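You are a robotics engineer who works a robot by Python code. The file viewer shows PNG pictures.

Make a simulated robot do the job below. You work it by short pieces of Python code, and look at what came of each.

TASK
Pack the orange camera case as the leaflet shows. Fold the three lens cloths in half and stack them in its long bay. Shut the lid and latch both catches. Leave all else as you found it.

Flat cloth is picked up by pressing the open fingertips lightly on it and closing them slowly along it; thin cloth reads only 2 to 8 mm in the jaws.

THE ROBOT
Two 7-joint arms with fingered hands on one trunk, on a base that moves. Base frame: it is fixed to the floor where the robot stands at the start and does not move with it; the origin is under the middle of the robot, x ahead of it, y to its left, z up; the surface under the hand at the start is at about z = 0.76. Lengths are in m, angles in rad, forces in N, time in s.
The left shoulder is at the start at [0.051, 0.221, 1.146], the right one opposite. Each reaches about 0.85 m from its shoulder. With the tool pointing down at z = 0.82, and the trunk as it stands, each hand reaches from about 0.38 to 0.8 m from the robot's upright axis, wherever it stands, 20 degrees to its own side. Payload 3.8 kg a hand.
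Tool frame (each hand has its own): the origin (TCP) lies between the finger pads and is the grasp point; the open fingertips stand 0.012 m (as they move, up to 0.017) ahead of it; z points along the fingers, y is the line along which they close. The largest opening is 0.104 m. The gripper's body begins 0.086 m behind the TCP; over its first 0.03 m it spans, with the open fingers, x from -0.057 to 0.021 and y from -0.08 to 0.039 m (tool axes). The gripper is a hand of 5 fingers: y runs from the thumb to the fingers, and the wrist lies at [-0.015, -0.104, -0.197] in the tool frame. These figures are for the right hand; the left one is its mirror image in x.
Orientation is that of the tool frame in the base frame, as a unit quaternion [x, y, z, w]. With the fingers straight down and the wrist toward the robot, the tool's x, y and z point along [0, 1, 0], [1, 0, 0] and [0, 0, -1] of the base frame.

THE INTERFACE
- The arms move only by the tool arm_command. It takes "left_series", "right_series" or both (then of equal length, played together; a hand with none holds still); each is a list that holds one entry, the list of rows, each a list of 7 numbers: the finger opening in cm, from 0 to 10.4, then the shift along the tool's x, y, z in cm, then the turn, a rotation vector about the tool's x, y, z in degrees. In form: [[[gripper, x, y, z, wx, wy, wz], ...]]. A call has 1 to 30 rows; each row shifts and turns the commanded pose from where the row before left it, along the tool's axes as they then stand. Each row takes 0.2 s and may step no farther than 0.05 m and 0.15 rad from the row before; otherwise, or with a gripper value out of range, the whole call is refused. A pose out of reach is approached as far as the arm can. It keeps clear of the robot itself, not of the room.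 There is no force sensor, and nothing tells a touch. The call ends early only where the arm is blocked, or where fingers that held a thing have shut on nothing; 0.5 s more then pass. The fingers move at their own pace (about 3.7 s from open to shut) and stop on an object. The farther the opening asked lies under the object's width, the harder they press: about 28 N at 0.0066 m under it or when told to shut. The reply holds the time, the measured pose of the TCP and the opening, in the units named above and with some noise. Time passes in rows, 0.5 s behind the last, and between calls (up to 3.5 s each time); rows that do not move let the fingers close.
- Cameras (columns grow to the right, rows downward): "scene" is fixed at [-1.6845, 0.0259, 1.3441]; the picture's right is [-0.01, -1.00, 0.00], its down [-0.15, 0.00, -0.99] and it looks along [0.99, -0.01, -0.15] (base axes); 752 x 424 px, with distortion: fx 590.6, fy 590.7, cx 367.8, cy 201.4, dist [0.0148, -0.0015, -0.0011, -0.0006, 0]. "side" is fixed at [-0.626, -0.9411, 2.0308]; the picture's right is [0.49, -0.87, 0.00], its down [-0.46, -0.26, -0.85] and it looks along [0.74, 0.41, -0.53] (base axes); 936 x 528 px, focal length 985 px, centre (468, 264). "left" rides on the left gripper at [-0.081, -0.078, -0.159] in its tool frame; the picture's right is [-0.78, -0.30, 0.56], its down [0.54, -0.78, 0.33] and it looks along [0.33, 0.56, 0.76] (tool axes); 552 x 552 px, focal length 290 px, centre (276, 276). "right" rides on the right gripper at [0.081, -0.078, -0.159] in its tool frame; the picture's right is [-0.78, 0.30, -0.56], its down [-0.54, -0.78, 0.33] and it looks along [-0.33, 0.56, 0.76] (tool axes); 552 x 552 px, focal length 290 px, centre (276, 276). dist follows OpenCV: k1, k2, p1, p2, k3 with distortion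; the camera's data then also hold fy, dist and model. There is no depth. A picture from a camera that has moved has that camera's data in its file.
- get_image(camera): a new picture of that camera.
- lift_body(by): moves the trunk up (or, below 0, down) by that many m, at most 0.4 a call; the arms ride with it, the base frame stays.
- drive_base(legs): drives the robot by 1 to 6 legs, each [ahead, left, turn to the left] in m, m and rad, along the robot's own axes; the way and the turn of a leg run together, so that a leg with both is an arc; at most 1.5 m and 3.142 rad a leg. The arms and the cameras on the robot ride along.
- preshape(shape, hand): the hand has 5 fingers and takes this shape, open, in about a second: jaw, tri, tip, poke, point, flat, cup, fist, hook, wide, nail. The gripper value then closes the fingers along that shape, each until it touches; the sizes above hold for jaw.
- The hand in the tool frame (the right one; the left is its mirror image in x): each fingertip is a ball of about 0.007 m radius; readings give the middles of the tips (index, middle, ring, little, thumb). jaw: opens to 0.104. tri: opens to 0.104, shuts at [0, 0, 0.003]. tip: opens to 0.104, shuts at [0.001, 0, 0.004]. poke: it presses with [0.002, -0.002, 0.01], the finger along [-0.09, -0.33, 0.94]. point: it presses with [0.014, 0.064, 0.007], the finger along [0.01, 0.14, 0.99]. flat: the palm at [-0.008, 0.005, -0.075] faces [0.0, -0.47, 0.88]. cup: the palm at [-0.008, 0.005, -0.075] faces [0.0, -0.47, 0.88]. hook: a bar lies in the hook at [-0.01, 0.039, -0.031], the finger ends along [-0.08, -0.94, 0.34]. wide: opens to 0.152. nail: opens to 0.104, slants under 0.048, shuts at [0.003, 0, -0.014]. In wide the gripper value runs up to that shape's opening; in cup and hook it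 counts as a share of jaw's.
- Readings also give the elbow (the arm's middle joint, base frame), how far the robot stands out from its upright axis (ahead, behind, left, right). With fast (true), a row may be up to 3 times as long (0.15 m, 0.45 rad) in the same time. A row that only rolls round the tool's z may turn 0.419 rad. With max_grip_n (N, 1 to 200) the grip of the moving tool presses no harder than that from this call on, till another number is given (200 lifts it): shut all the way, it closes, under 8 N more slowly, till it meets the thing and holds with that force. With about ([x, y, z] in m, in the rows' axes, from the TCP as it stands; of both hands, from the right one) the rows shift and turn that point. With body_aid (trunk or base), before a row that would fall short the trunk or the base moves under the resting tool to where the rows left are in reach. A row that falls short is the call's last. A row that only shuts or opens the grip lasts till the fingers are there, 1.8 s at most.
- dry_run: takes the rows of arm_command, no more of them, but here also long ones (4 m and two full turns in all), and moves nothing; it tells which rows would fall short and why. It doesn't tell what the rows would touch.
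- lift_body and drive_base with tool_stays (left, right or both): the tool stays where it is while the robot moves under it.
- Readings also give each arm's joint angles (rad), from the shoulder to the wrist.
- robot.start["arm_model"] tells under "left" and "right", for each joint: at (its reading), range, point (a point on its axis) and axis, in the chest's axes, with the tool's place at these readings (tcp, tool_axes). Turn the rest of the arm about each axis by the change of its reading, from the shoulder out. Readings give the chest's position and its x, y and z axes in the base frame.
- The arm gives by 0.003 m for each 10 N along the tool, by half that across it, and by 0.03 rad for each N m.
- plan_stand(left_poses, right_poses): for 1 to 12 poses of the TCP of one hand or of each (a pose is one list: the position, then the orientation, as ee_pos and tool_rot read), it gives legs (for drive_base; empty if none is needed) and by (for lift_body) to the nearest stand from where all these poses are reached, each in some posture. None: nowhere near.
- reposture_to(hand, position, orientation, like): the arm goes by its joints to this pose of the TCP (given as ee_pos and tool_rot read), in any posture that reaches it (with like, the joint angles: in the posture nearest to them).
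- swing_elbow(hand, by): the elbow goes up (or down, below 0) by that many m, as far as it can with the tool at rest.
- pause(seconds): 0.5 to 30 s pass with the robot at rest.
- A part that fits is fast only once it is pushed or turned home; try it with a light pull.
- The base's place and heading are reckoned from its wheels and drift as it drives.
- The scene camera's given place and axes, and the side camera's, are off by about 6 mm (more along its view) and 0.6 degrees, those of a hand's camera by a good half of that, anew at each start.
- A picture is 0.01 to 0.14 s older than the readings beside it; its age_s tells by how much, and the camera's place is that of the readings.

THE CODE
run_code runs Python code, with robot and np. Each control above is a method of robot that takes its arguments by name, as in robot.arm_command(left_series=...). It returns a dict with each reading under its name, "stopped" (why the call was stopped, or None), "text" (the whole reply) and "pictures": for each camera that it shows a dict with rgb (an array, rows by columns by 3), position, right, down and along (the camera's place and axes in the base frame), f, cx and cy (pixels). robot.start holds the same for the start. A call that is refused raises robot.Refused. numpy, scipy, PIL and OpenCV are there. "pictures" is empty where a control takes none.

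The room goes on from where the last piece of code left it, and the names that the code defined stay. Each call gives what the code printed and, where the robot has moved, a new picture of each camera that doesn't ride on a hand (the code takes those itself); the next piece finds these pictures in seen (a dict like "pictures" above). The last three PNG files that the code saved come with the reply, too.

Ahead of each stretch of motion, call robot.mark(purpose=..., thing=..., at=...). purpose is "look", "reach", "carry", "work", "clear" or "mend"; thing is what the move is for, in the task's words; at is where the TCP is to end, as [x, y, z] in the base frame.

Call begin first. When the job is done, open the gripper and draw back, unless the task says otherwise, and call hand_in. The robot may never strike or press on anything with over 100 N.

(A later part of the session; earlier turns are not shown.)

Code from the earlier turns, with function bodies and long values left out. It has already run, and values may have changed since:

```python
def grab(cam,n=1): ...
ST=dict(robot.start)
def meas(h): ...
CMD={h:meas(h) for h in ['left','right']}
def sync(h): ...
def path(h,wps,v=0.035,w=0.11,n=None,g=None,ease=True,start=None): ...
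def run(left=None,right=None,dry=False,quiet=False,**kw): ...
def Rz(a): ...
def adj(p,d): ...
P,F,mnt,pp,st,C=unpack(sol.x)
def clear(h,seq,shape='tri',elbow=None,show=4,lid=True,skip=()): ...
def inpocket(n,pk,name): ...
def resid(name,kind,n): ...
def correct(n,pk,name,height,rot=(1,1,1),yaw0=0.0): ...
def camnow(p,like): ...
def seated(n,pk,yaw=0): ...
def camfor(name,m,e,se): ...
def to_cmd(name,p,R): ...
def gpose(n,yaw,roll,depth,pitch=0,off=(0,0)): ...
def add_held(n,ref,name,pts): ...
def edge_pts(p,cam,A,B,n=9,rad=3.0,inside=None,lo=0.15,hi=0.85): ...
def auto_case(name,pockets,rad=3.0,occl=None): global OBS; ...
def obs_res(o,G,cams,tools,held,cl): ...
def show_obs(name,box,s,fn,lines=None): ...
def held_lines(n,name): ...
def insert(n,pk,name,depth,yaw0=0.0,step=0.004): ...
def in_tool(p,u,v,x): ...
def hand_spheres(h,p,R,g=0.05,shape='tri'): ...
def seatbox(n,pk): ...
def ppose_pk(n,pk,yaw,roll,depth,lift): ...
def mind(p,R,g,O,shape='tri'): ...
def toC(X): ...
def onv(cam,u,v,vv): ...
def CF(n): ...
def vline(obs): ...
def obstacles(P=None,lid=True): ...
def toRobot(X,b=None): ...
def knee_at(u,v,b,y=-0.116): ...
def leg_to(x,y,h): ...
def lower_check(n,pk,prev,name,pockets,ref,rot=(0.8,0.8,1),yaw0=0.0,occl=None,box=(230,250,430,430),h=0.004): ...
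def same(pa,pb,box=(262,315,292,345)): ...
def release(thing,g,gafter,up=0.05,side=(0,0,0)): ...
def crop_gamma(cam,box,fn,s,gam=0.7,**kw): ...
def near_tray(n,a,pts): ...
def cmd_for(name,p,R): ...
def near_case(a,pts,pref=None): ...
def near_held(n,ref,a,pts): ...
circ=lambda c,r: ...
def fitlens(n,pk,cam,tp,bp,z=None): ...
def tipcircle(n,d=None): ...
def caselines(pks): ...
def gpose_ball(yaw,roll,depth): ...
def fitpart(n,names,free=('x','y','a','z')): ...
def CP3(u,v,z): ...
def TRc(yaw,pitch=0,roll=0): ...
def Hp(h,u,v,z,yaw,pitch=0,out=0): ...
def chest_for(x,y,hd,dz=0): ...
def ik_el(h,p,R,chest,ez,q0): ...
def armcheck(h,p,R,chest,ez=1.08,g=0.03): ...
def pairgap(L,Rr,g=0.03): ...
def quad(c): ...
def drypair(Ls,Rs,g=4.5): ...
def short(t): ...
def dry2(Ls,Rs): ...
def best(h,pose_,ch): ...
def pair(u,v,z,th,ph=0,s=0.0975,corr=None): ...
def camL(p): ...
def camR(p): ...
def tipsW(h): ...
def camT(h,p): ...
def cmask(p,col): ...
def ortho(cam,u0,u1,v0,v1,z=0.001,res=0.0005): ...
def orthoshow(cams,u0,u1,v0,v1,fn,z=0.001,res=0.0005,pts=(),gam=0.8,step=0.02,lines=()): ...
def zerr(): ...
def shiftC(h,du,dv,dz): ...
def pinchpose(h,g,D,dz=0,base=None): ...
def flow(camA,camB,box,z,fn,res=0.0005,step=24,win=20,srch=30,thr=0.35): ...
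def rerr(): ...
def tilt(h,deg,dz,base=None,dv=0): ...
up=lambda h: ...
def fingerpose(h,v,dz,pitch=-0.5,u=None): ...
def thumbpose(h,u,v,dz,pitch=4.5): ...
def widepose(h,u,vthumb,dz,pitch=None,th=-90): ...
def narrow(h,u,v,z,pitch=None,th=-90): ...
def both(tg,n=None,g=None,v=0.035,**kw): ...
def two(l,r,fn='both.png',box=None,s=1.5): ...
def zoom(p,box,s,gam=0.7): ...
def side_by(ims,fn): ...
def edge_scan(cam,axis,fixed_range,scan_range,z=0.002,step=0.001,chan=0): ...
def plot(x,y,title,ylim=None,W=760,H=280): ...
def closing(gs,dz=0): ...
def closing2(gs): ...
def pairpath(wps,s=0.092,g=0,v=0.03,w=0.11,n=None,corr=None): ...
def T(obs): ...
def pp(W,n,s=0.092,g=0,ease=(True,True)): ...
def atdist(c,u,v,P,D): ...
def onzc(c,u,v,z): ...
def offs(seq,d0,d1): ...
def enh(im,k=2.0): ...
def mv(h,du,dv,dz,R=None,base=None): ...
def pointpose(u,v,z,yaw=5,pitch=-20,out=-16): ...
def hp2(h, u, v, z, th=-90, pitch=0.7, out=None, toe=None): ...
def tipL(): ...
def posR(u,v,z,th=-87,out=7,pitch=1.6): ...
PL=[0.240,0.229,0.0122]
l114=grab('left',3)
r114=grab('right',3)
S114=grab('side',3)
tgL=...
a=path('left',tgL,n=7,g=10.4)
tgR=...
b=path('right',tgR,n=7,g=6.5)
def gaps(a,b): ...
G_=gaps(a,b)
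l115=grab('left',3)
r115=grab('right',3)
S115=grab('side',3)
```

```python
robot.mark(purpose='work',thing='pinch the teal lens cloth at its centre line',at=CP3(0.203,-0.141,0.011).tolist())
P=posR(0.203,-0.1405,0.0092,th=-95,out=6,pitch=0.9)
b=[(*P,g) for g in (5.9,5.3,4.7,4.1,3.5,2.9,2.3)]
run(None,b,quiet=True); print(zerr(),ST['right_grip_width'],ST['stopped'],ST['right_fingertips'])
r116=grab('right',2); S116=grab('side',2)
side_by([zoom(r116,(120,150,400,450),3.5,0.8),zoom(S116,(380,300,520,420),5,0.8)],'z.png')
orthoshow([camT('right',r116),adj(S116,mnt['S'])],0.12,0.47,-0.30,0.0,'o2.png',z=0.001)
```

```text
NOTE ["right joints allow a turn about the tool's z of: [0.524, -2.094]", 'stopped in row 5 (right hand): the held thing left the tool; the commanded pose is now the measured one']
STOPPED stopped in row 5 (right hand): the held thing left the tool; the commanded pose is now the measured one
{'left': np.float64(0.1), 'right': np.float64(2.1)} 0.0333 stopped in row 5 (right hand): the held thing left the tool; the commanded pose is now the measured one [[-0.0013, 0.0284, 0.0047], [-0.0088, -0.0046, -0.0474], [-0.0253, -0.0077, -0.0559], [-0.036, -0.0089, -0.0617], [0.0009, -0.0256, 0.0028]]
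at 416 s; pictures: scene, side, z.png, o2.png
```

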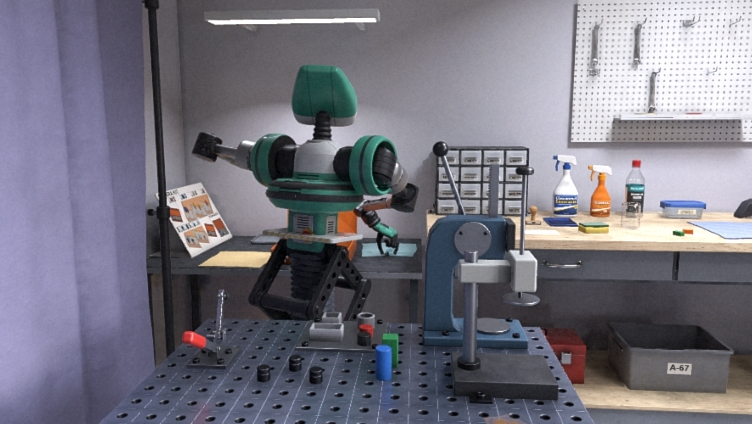

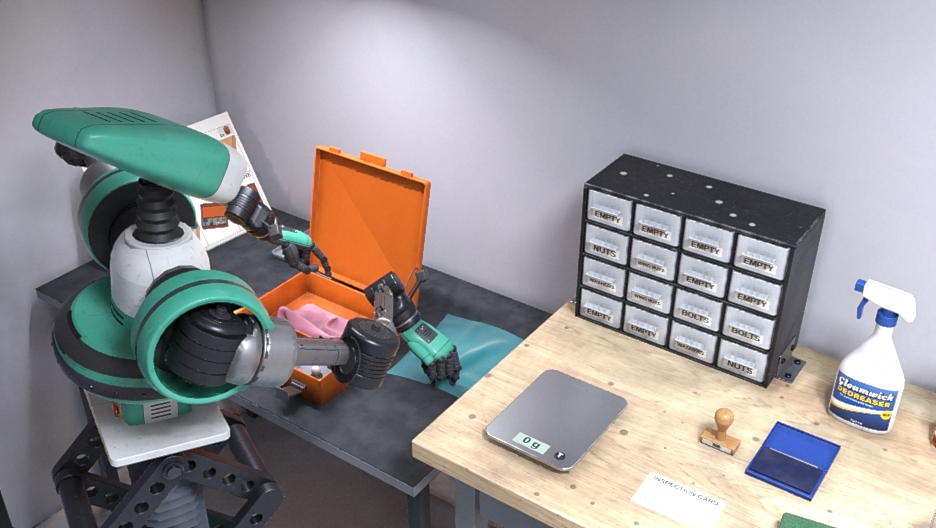

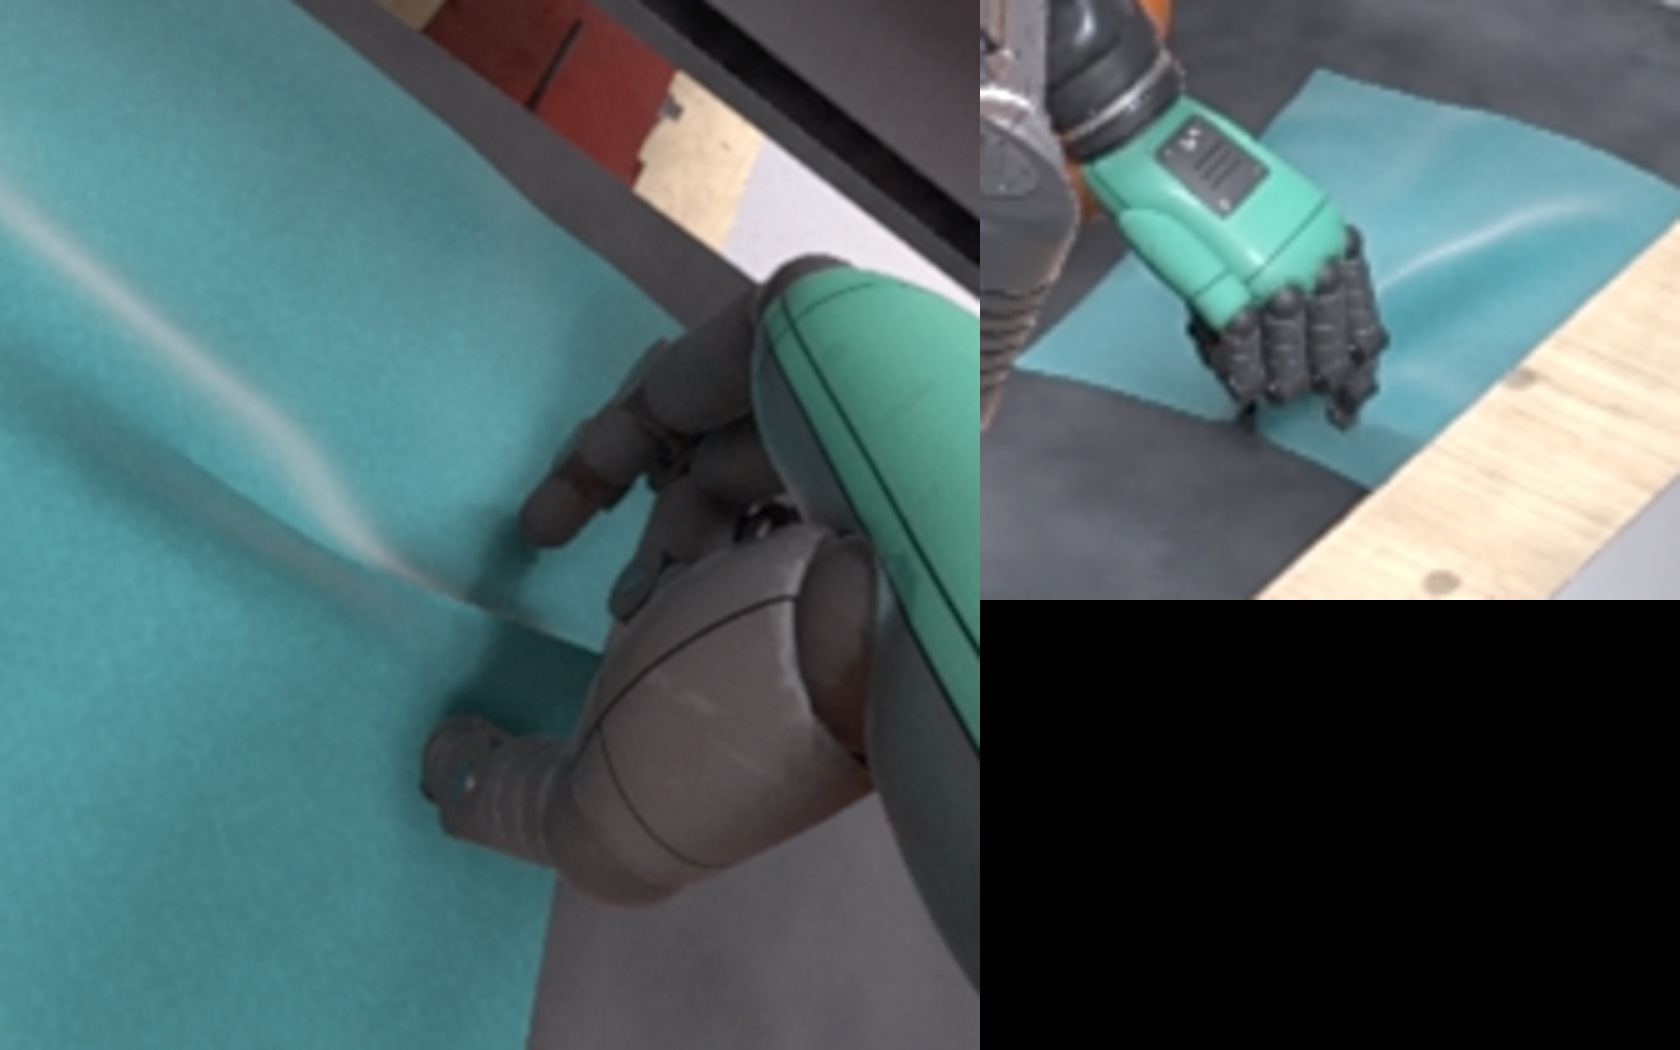

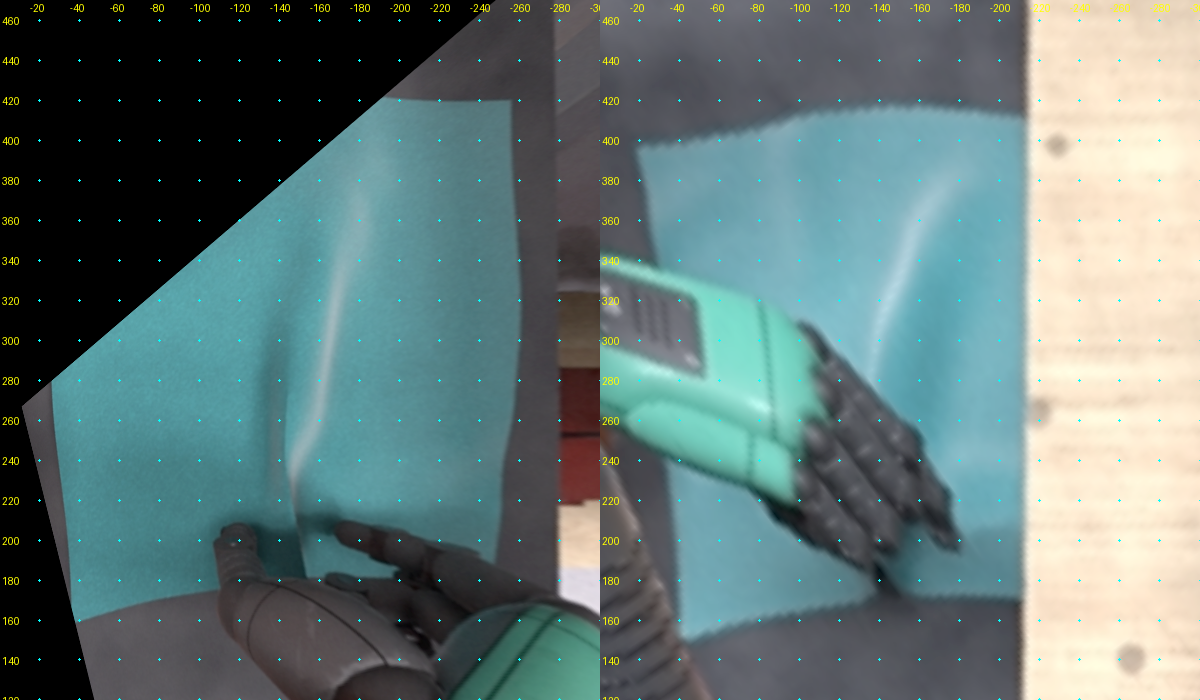

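```python
sync('right'); print(np.round(toC(CMD['right'][0]),4))
P=posR(0.203,-0.141,0.0098,th=-95,out=6,pitch=0.9)
b=[(*P,2.6),(*P,1.8),(*P,0),(*P,0)]
run(None,b,quiet=True,max_grip_n=10); print(zerr(),ST['right_grip_width'],ST['stopped'],ST['right_fingertips'])
r117=grab('right',1); S117=grab('side',2)
side_by([zoom(r117,(120,150,400,450),3.5,0.8),zoom(S117,(380,300,520,420),5,0.8)],'z.png')
```

```text
[ 0.2034 -0.1424  0.0113]
NOTE ["right joints allow a turn about the tool's z of: [0.524, -2.094]"]
{'left': np.float64(0.2), 'right': np.float64(1.4)} 0.0323 None [[0.0003, 0.0255, 0.004], [-0.0095, -0.0024, -0.0467], [-0.0249, -0.0076, -0.0557], [-0.036, -0.0089, -0.0617], [-0.0004, -0.0253, 0.0031]]
at 426 s; pictures: scene, side, z.png
```

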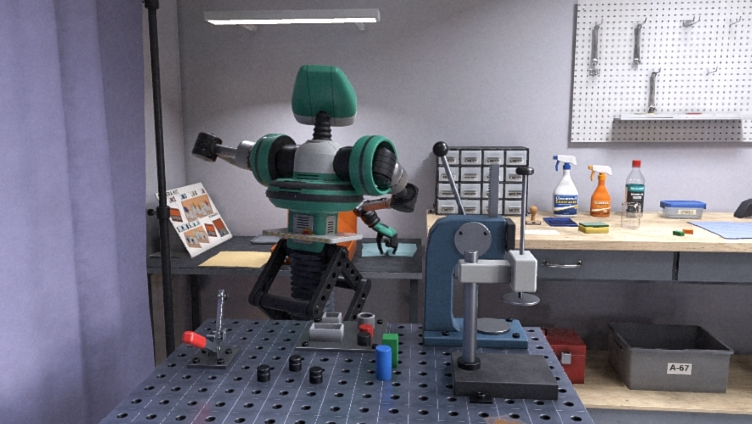

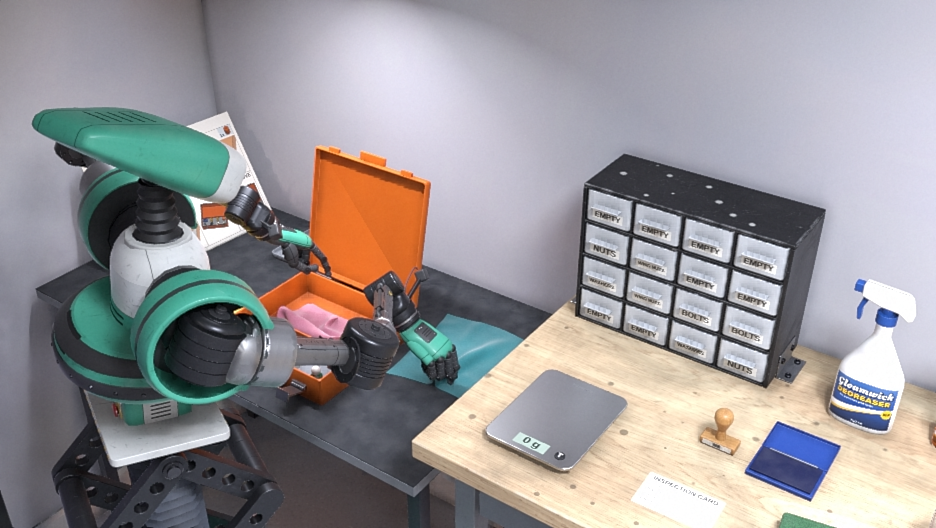

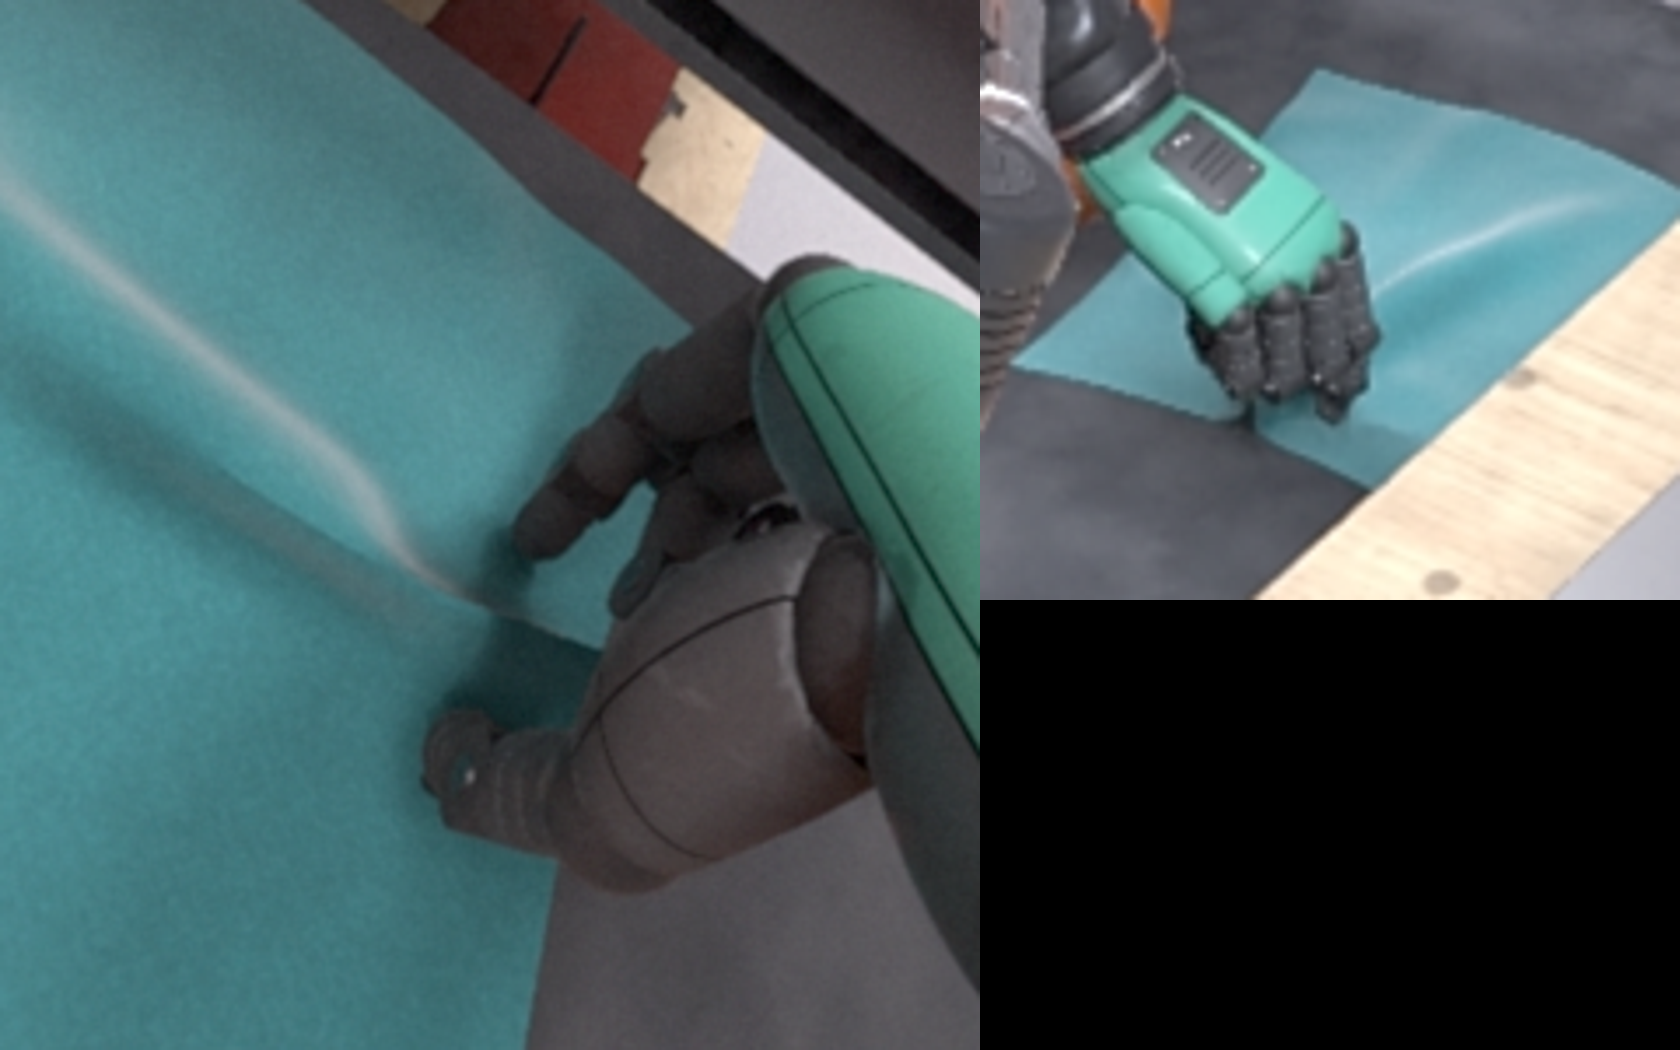

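```python
P=posR(0.203,-0.141,0.0100,th=-95,out=6,pitch=0.9)
b=[(*P,2.4),(*P,1.6),(*P,0.8),(*P,0)]
run(None,b,quiet=True,max_grip_n=200); print(zerr(),ST['right_grip_width'],ST['stopped'],ST['right_fingertips'])
r117=grab('right',1); S117=grab('side',2)
side_by([zoom(r117,(120,150,400,450),3.5,0.8),zoom(S117,(380,300,520,420),5,0.8)],'z.png')
```

```text
NOTE ["right joints allow a turn about the tool's z of: [0.524, -2.094]"]
{'left': np.float64(-0.0), 'right': np.float64(0.9)} 0.0374 None [[0.0005, 0.0253, 0.0025], [-0.0095, -0.0024, -0.0467], [-0.0249, -0.0076, -0.0557], [-0.036, -0.0089, -0.0617], [-0.0004, -0.0253, 0.0031]]
at 447 s; pictures: scene, side, z.png
```

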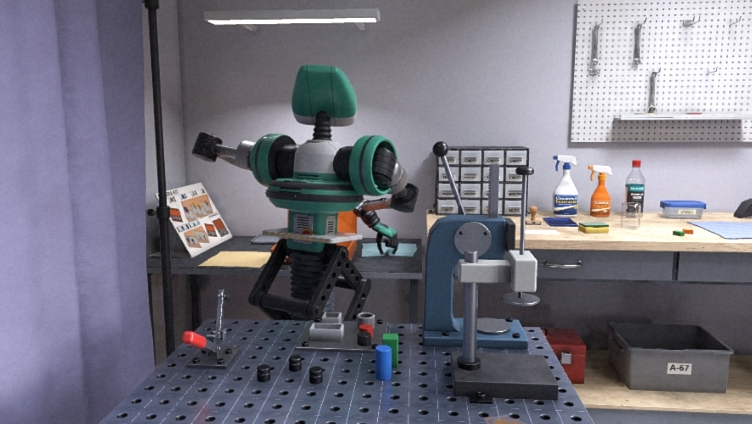

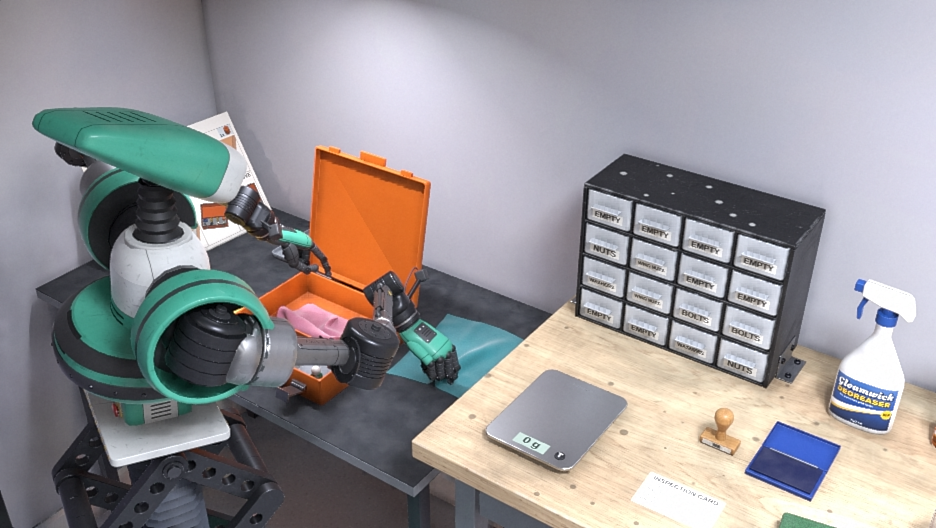

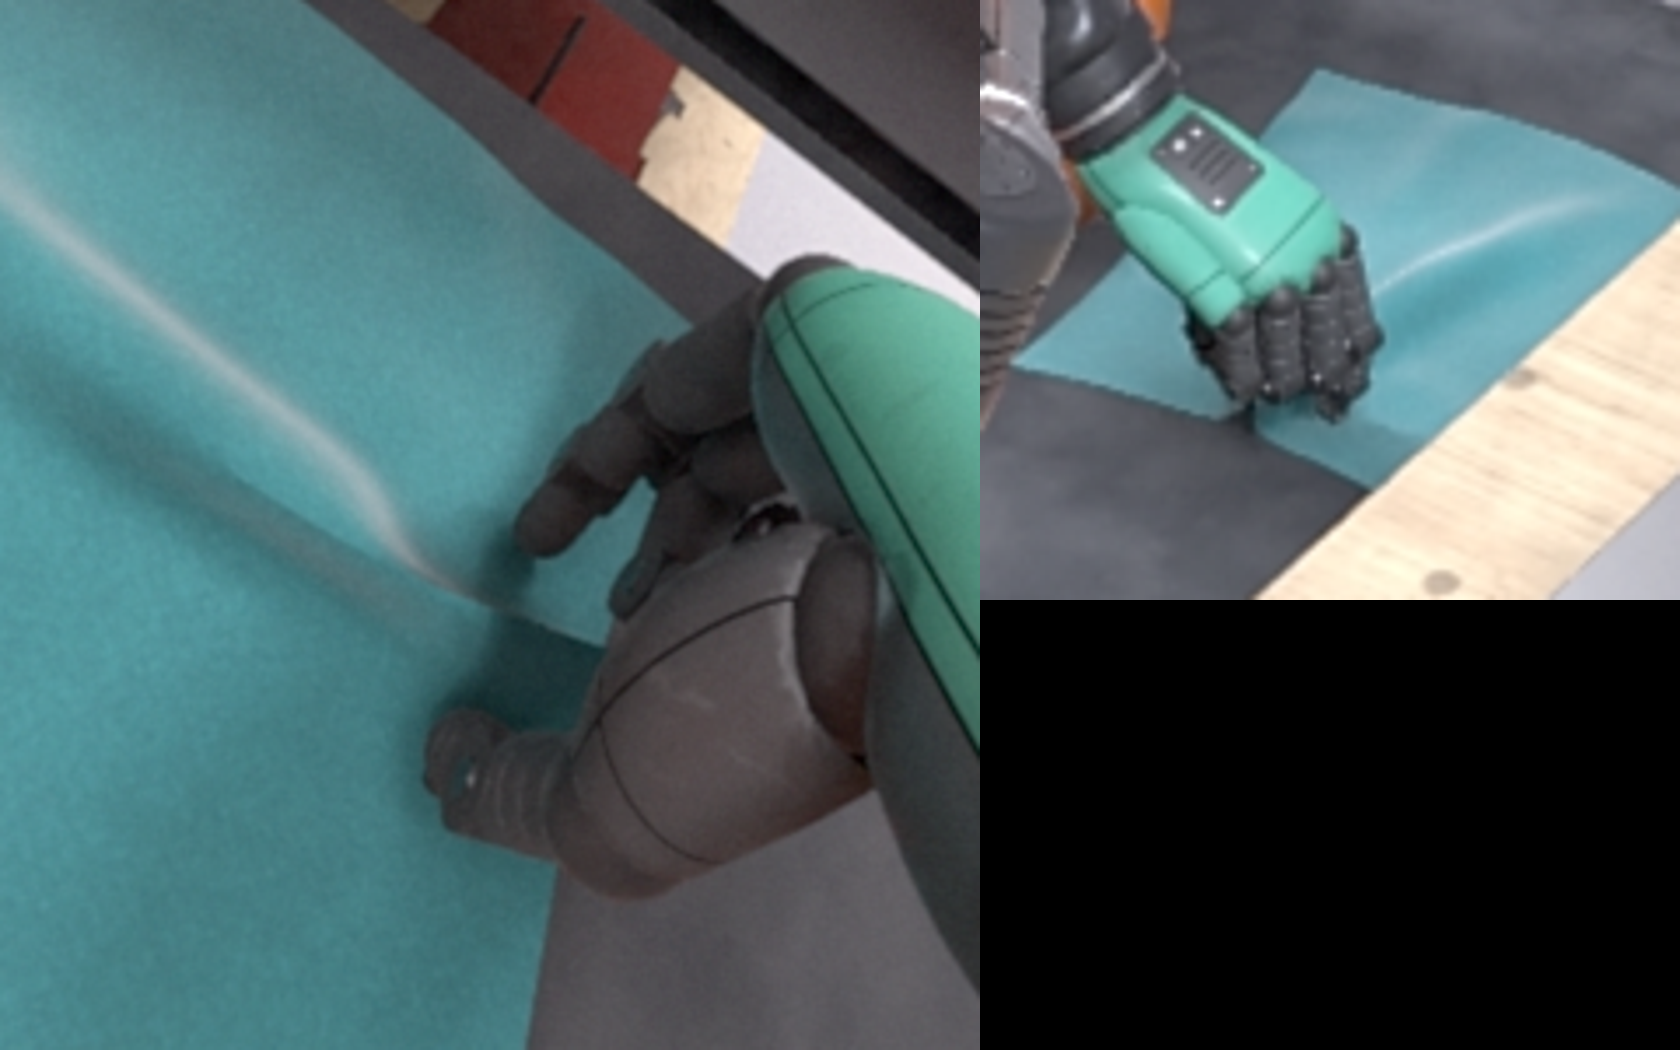

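```python
b=[(*P,2.6)]
run(None,b,quiet=True); print(zerr(),ST['right_grip_width'],ST['stopped'],ST['right_fingertips'],ST['time_s'])
```

```text
NOTE ["right joints allow a turn about the tool's z of: [0.524, -2.094]"]
{'left': np.float64(-0.0), 'right': np.float64(0.9)} 0.0374 None [[0.0005, 0.0253, 0.0025], [-0.0095, -0.0024, -0.0467], [-0.0249, -0.0076, -0.0557], [-0.036, -0.0089, -0.0617], [-0.0004, -0.0253, 0.0031]] 451.8
at 452 s; pictures: scene, side
```

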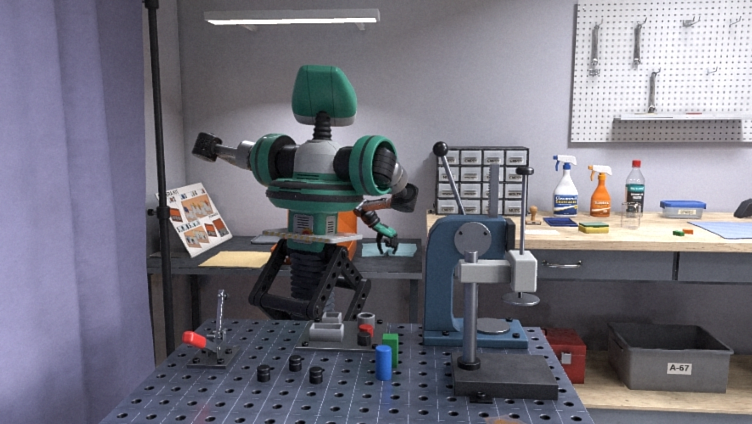

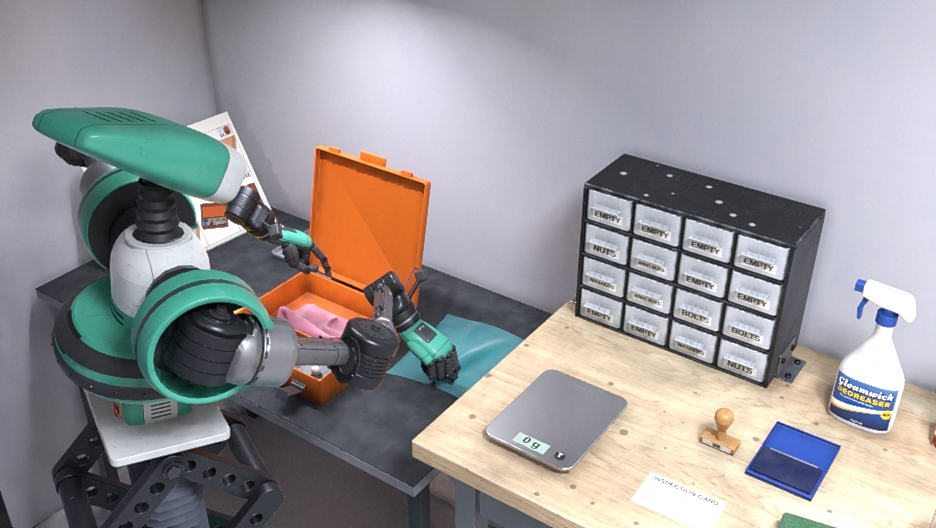

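```python
P=posR(0.203,-0.141,0.0108,th=-95,out=6,pitch=0.9)
b=[(*P,4.3)]
run(None,b,quiet=True); print(zerr(),ST['right_grip_width'],ST['stopped'],ST['right_fingertips'],ST['time_s'])
b=[(*P,3.6),(*P,2.9),(*P,2.2)]
run(None,b,quiet=True); print(zerr(),ST['right_grip_width'],ST['stopped'],ST['right_fingertips'],ST['time_s'])
r117=grab('right',1); S117=grab('side',2)
side_by([zoom(r117,(120,150,400,450),3.5,0.8),zoom(S117,(380,300,520,420),5,0.8)],'z.png')
```

```text
NOTE ["right joints allow a turn about the tool's z of: [0.524, -2.094]"]
{'left': np.float64(0.1), 'right': np.float64(0.7)} 0.0439 None [[0.0003, 0.0297, 0.0027], [-0.0095, -0.0024, -0.0467], [-0.0249, -0.0076, -0.0557], [-0.036, -0.0089, -0.0617], [-0.0005, -0.0291, 0.0031]] 452.6
NOTE ["right joints allow a turn about the tool's z of: [0.524, -2.094]"]
{'left': np.float64(-0.0), 'right': np.float64(-0.3)} 0.0129 None [[0.0017, 0.0082, 0.0016], [-0.0077, -0.003, -0.0562], [-0.0237, -0.0067, -0.0627], [-0.036, -0.0061, -0.0683], [0.0005, -0.0075, 0.001]] 453.9
at 454 s; pictures: scene, side, z.png
```

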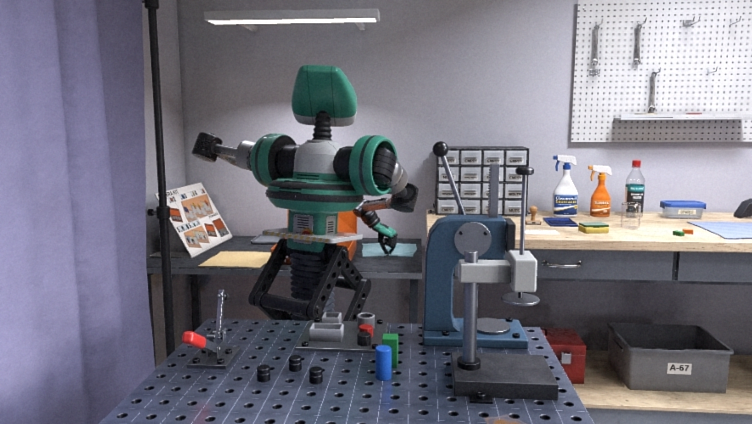

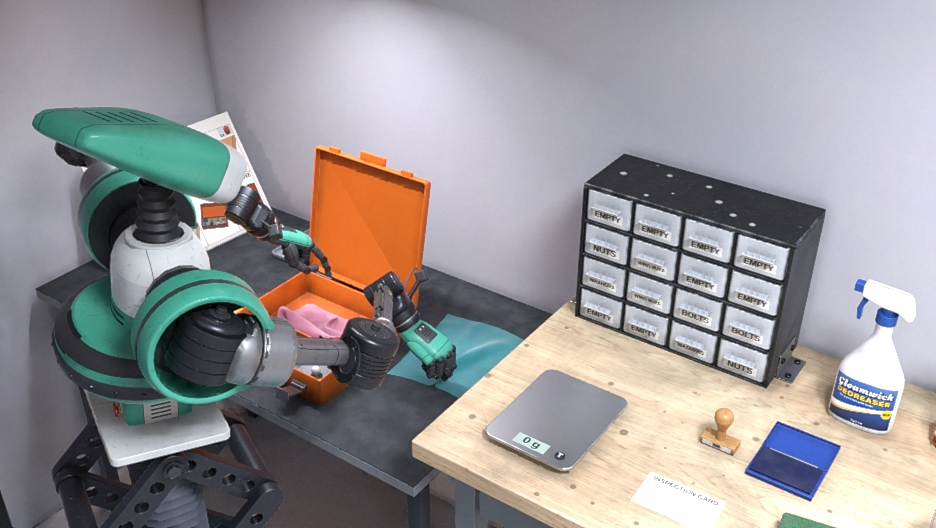

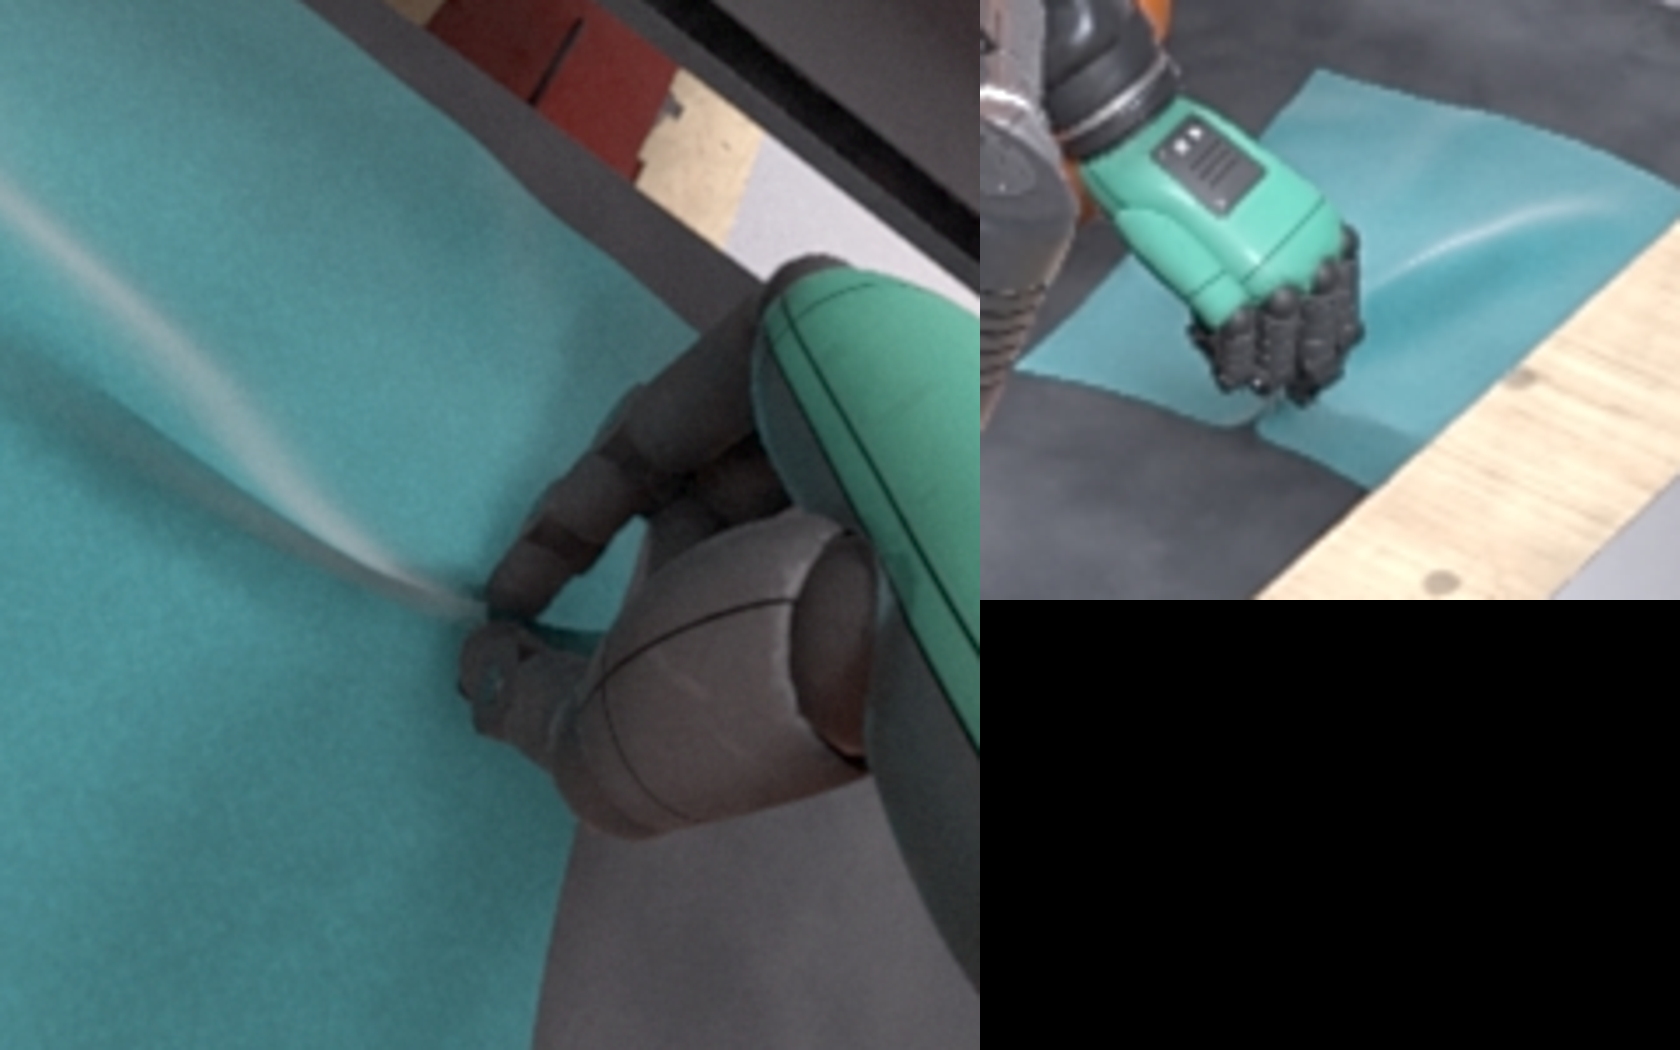

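```python
b=[(*P,0)]
run(None,b,quiet=True); print(zerr(),ST['right_grip_width'],ST['stopped'],ST['right_fingertips'],ST['time_s'])
robot.mark(purpose='work',thing='slide the teal lens cloth toward me, within reach of both hands',at=CP3(-0.012,-0.146,0.022).tolist())
b=path('right',[posR(0.192,-0.141,0.02,th=-94,out=6,pitch=0.9),posR(0.16,-0.142,0.024,th=-93,out=6,pitch=0.9)],n=4,g=0)
run(None,b,quiet=True); print(zerr(),ST['right_grip_width'],ST['stopped'],ST['right_fingertips'],ST['time_s'])
r118=grab('right',1); S118=grab('side',2)
side_by([zoom(r118,(120,150,400,450),3.5,0.8),zoom(S118,(370,300,510,420),5,0.8)],'z.png')
orthoshow([camT('right',r118),adj(S118,mnt['S'])],0.08,0.43,-0.30,0.0,'o2.png',z=0.001)
```

```text
NOTE ["right joints allow a turn about the tool's z of: [0.524, -2.094]", 'stopped in row 1 (right hand): the arm was blocked; the commanded pose is now the measured one']
STOPPED stopped in row 1 (right hand): the arm was blocked; the commanded pose is now the measured one
{'left': np.float64(-0.1), 'right': np.float64(-0.2)} 0.0044 stopped in row 1 (right hand): the arm was blocked; the commanded pose is now the measured one [[0.001, 0.0071, 0.0032], [-0.0078, -0.0015, -0.0588], [-0.0257, -0.0046, -0.0649], [-0.0367, -0.0058, -0.0697], [-0.0001, -0.0064, 0.0023]] 455.5
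NOTE ["right joints allow a turn about the tool's z of: [1.222, -2.269]"]
{'left': np.float64(-0.1), 'right': np.float64(-0.6)} 0.0034 None [[0.0023, 0.008, 0.0024], [-0.0078, -0.0015, -0.0588], [-0.0257, -0.0046, -0.0649], [-0.0367, -0.0058, -0.0697], [-0.0001, -0.0064, 0.0023]] 457.0
at 457 s; pictures: scene, side, z.png, o2.png
```

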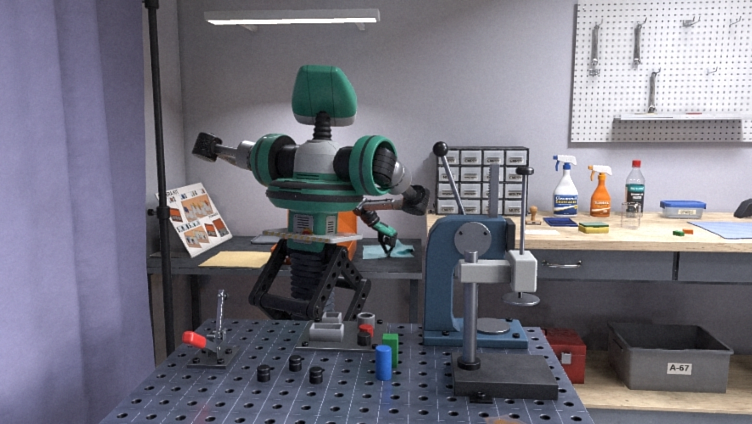

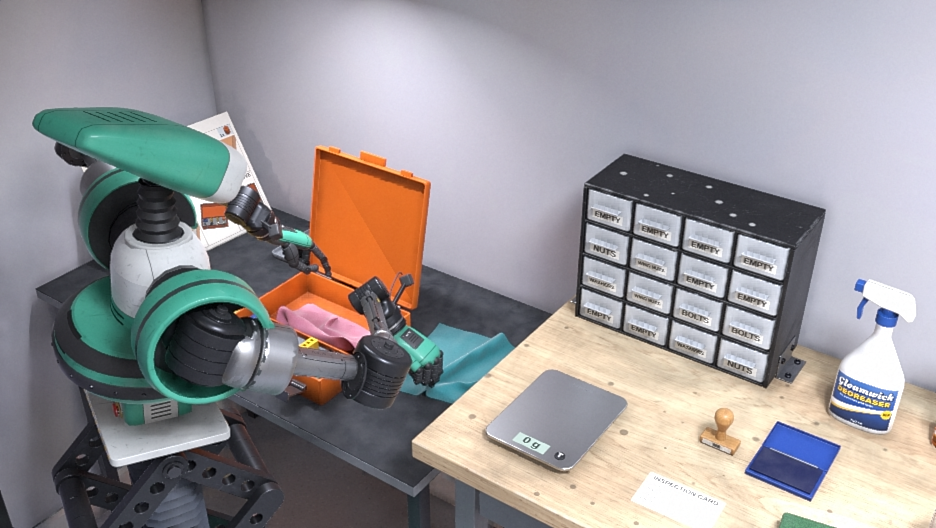

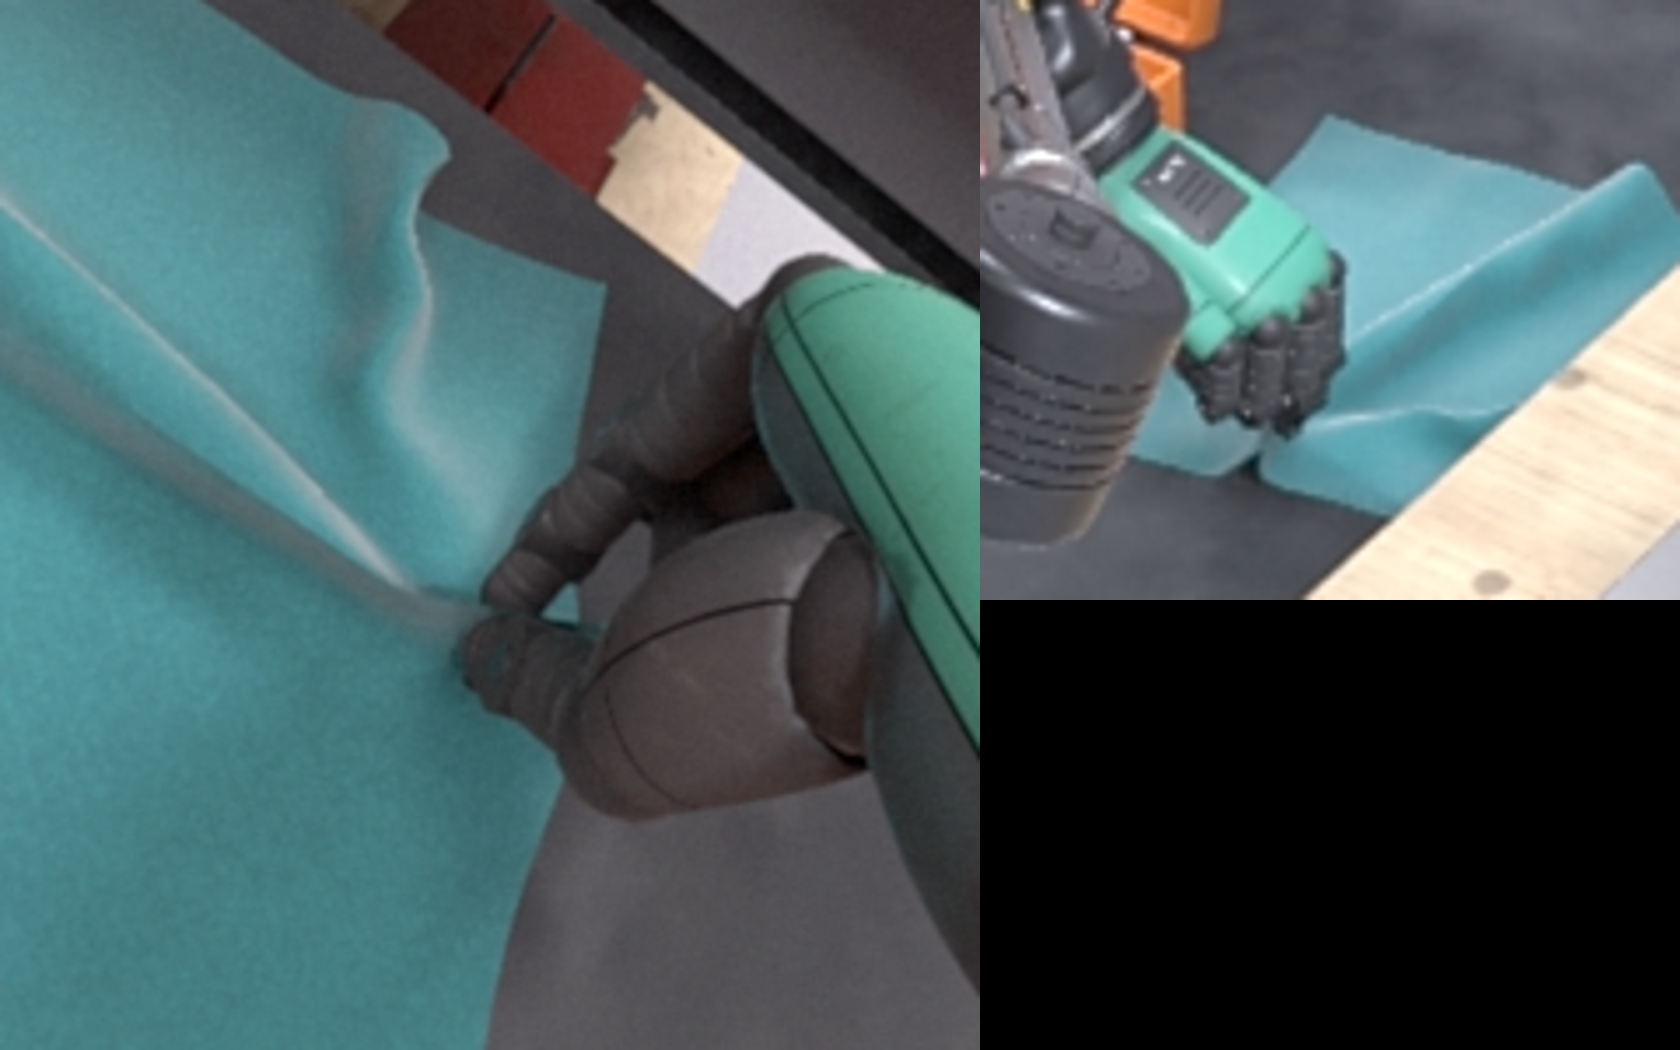

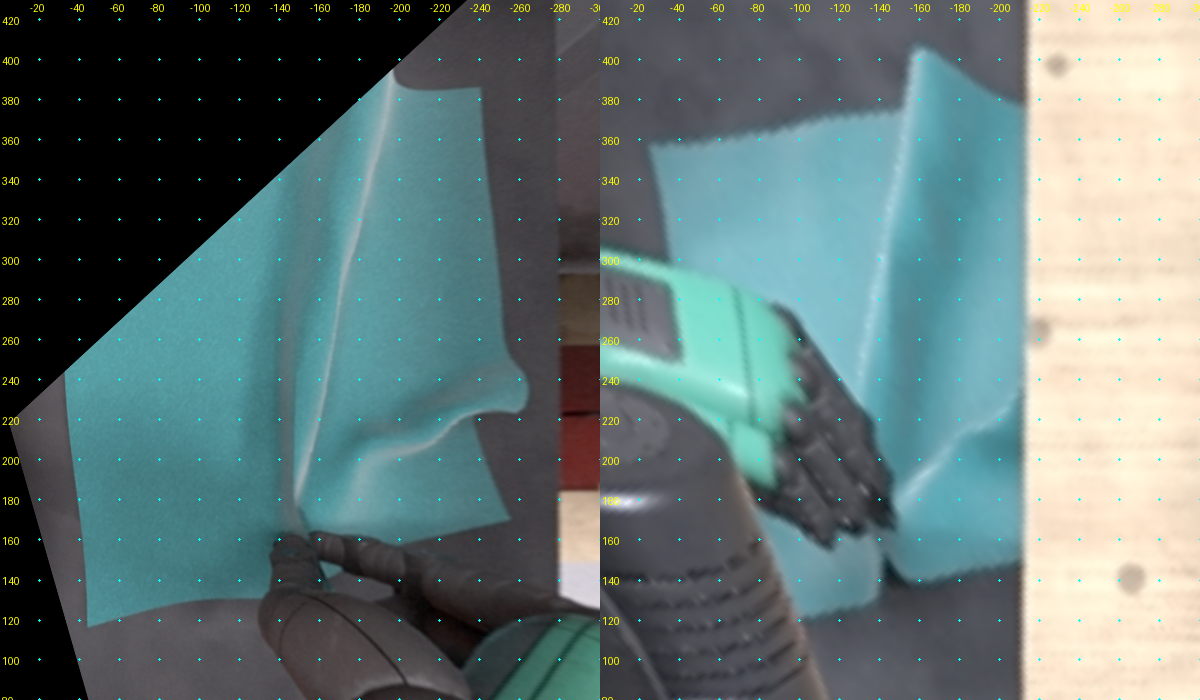

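```python
robot.mark(purpose='mend',thing='teal lens cloth, slide it flat with two pads',at=CP3(0.165,-0.141,0.009).tolist())
tg=[posR(0.161,-0.142,0.02,th=-92,out=6,pitch=0.6),posR(0.165,-0.141,0.02,th=-84,out=6,pitch=0.3)]
b=path('right',tg,n=9,g=10.4)
b+=path('right',[posR(0.165,-0.141,0.0095,th=-83,out=6,pitch=0.25)],n=2,g=10.4,start=b[-1][:2])
print(dry2(None,b) if False else ''); clear('right',b,shape='tip')
run(None,b,quiet=True); z0=zerr()['right']; print(zerr(),np.round(toC(meas('right')[0]),4),ST['right_grip_width'],ST['stopped'],ST['right_fingertips'],ST['time_s'])
zc=0.0095
for k in range(3):
    zc-=0.0012
    run(None,[(*posR(0.165,-0.141,zc,th=-83,out=6,pitch=0.25),10.4)],quiet=True); z=zerr()['right']; print(zc,z,np.round(toC(meas('right')[0]),4),ST['right_fingertips'][0],ST['right_fingertips'][4])
    if z-z0>=0.6: break
r119=grab('right',2); S119=grab('side',2)
orthoshow([camT('right',r119),adj(S119,mnt['S'])],0.08,0.43,-0.30,0.0,'o2.png',z=0.001)
```

```text
clear: [('wR', np.float64(0.076), 'thumb', 0), ('lid', np.float64(0.08), 'cam', 0), ('div', np.float64(0.082), 'thumb', 10), ('hex', np.float64(0.109), 'thumb', 10)]
NOTE ["right joints allow a turn about the tool's z of: [1.396, -2.094]"]
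{'left': np.float64(0.1), 'right': np.float64(0.3)} [ 0.1652 -0.1408  0.0098] 0.0945 None [[0.0005, 0.0543, 0.0037], [-0.0087, -0.003, -0.0477], [-0.0255, -0.0073, -0.0557], [-0.0368, -0.0076, -0.0623], [0.0001, -0.0597, 0.0009]] 460.0
NOTE ["right joints allow a turn about the tool's z of: [1.396, -2.094]"]
0.0083 0.2 [ 0.1657 -0.1408  0.0085] [0.0, 0.0594, 0.0019] [0.0001, -0.0597, 0.0009]
NOTE ["right joints allow a turn about the tool's z of: [1.396, -2.094]"]
0.0071 0.9 [ 0.1658 -0.1405  0.008 ] [0.0, 0.0594, 0.0019] [0.0001, -0.0597, 0.0009]
at 463 s; pictures: scene, side, o2.png
```

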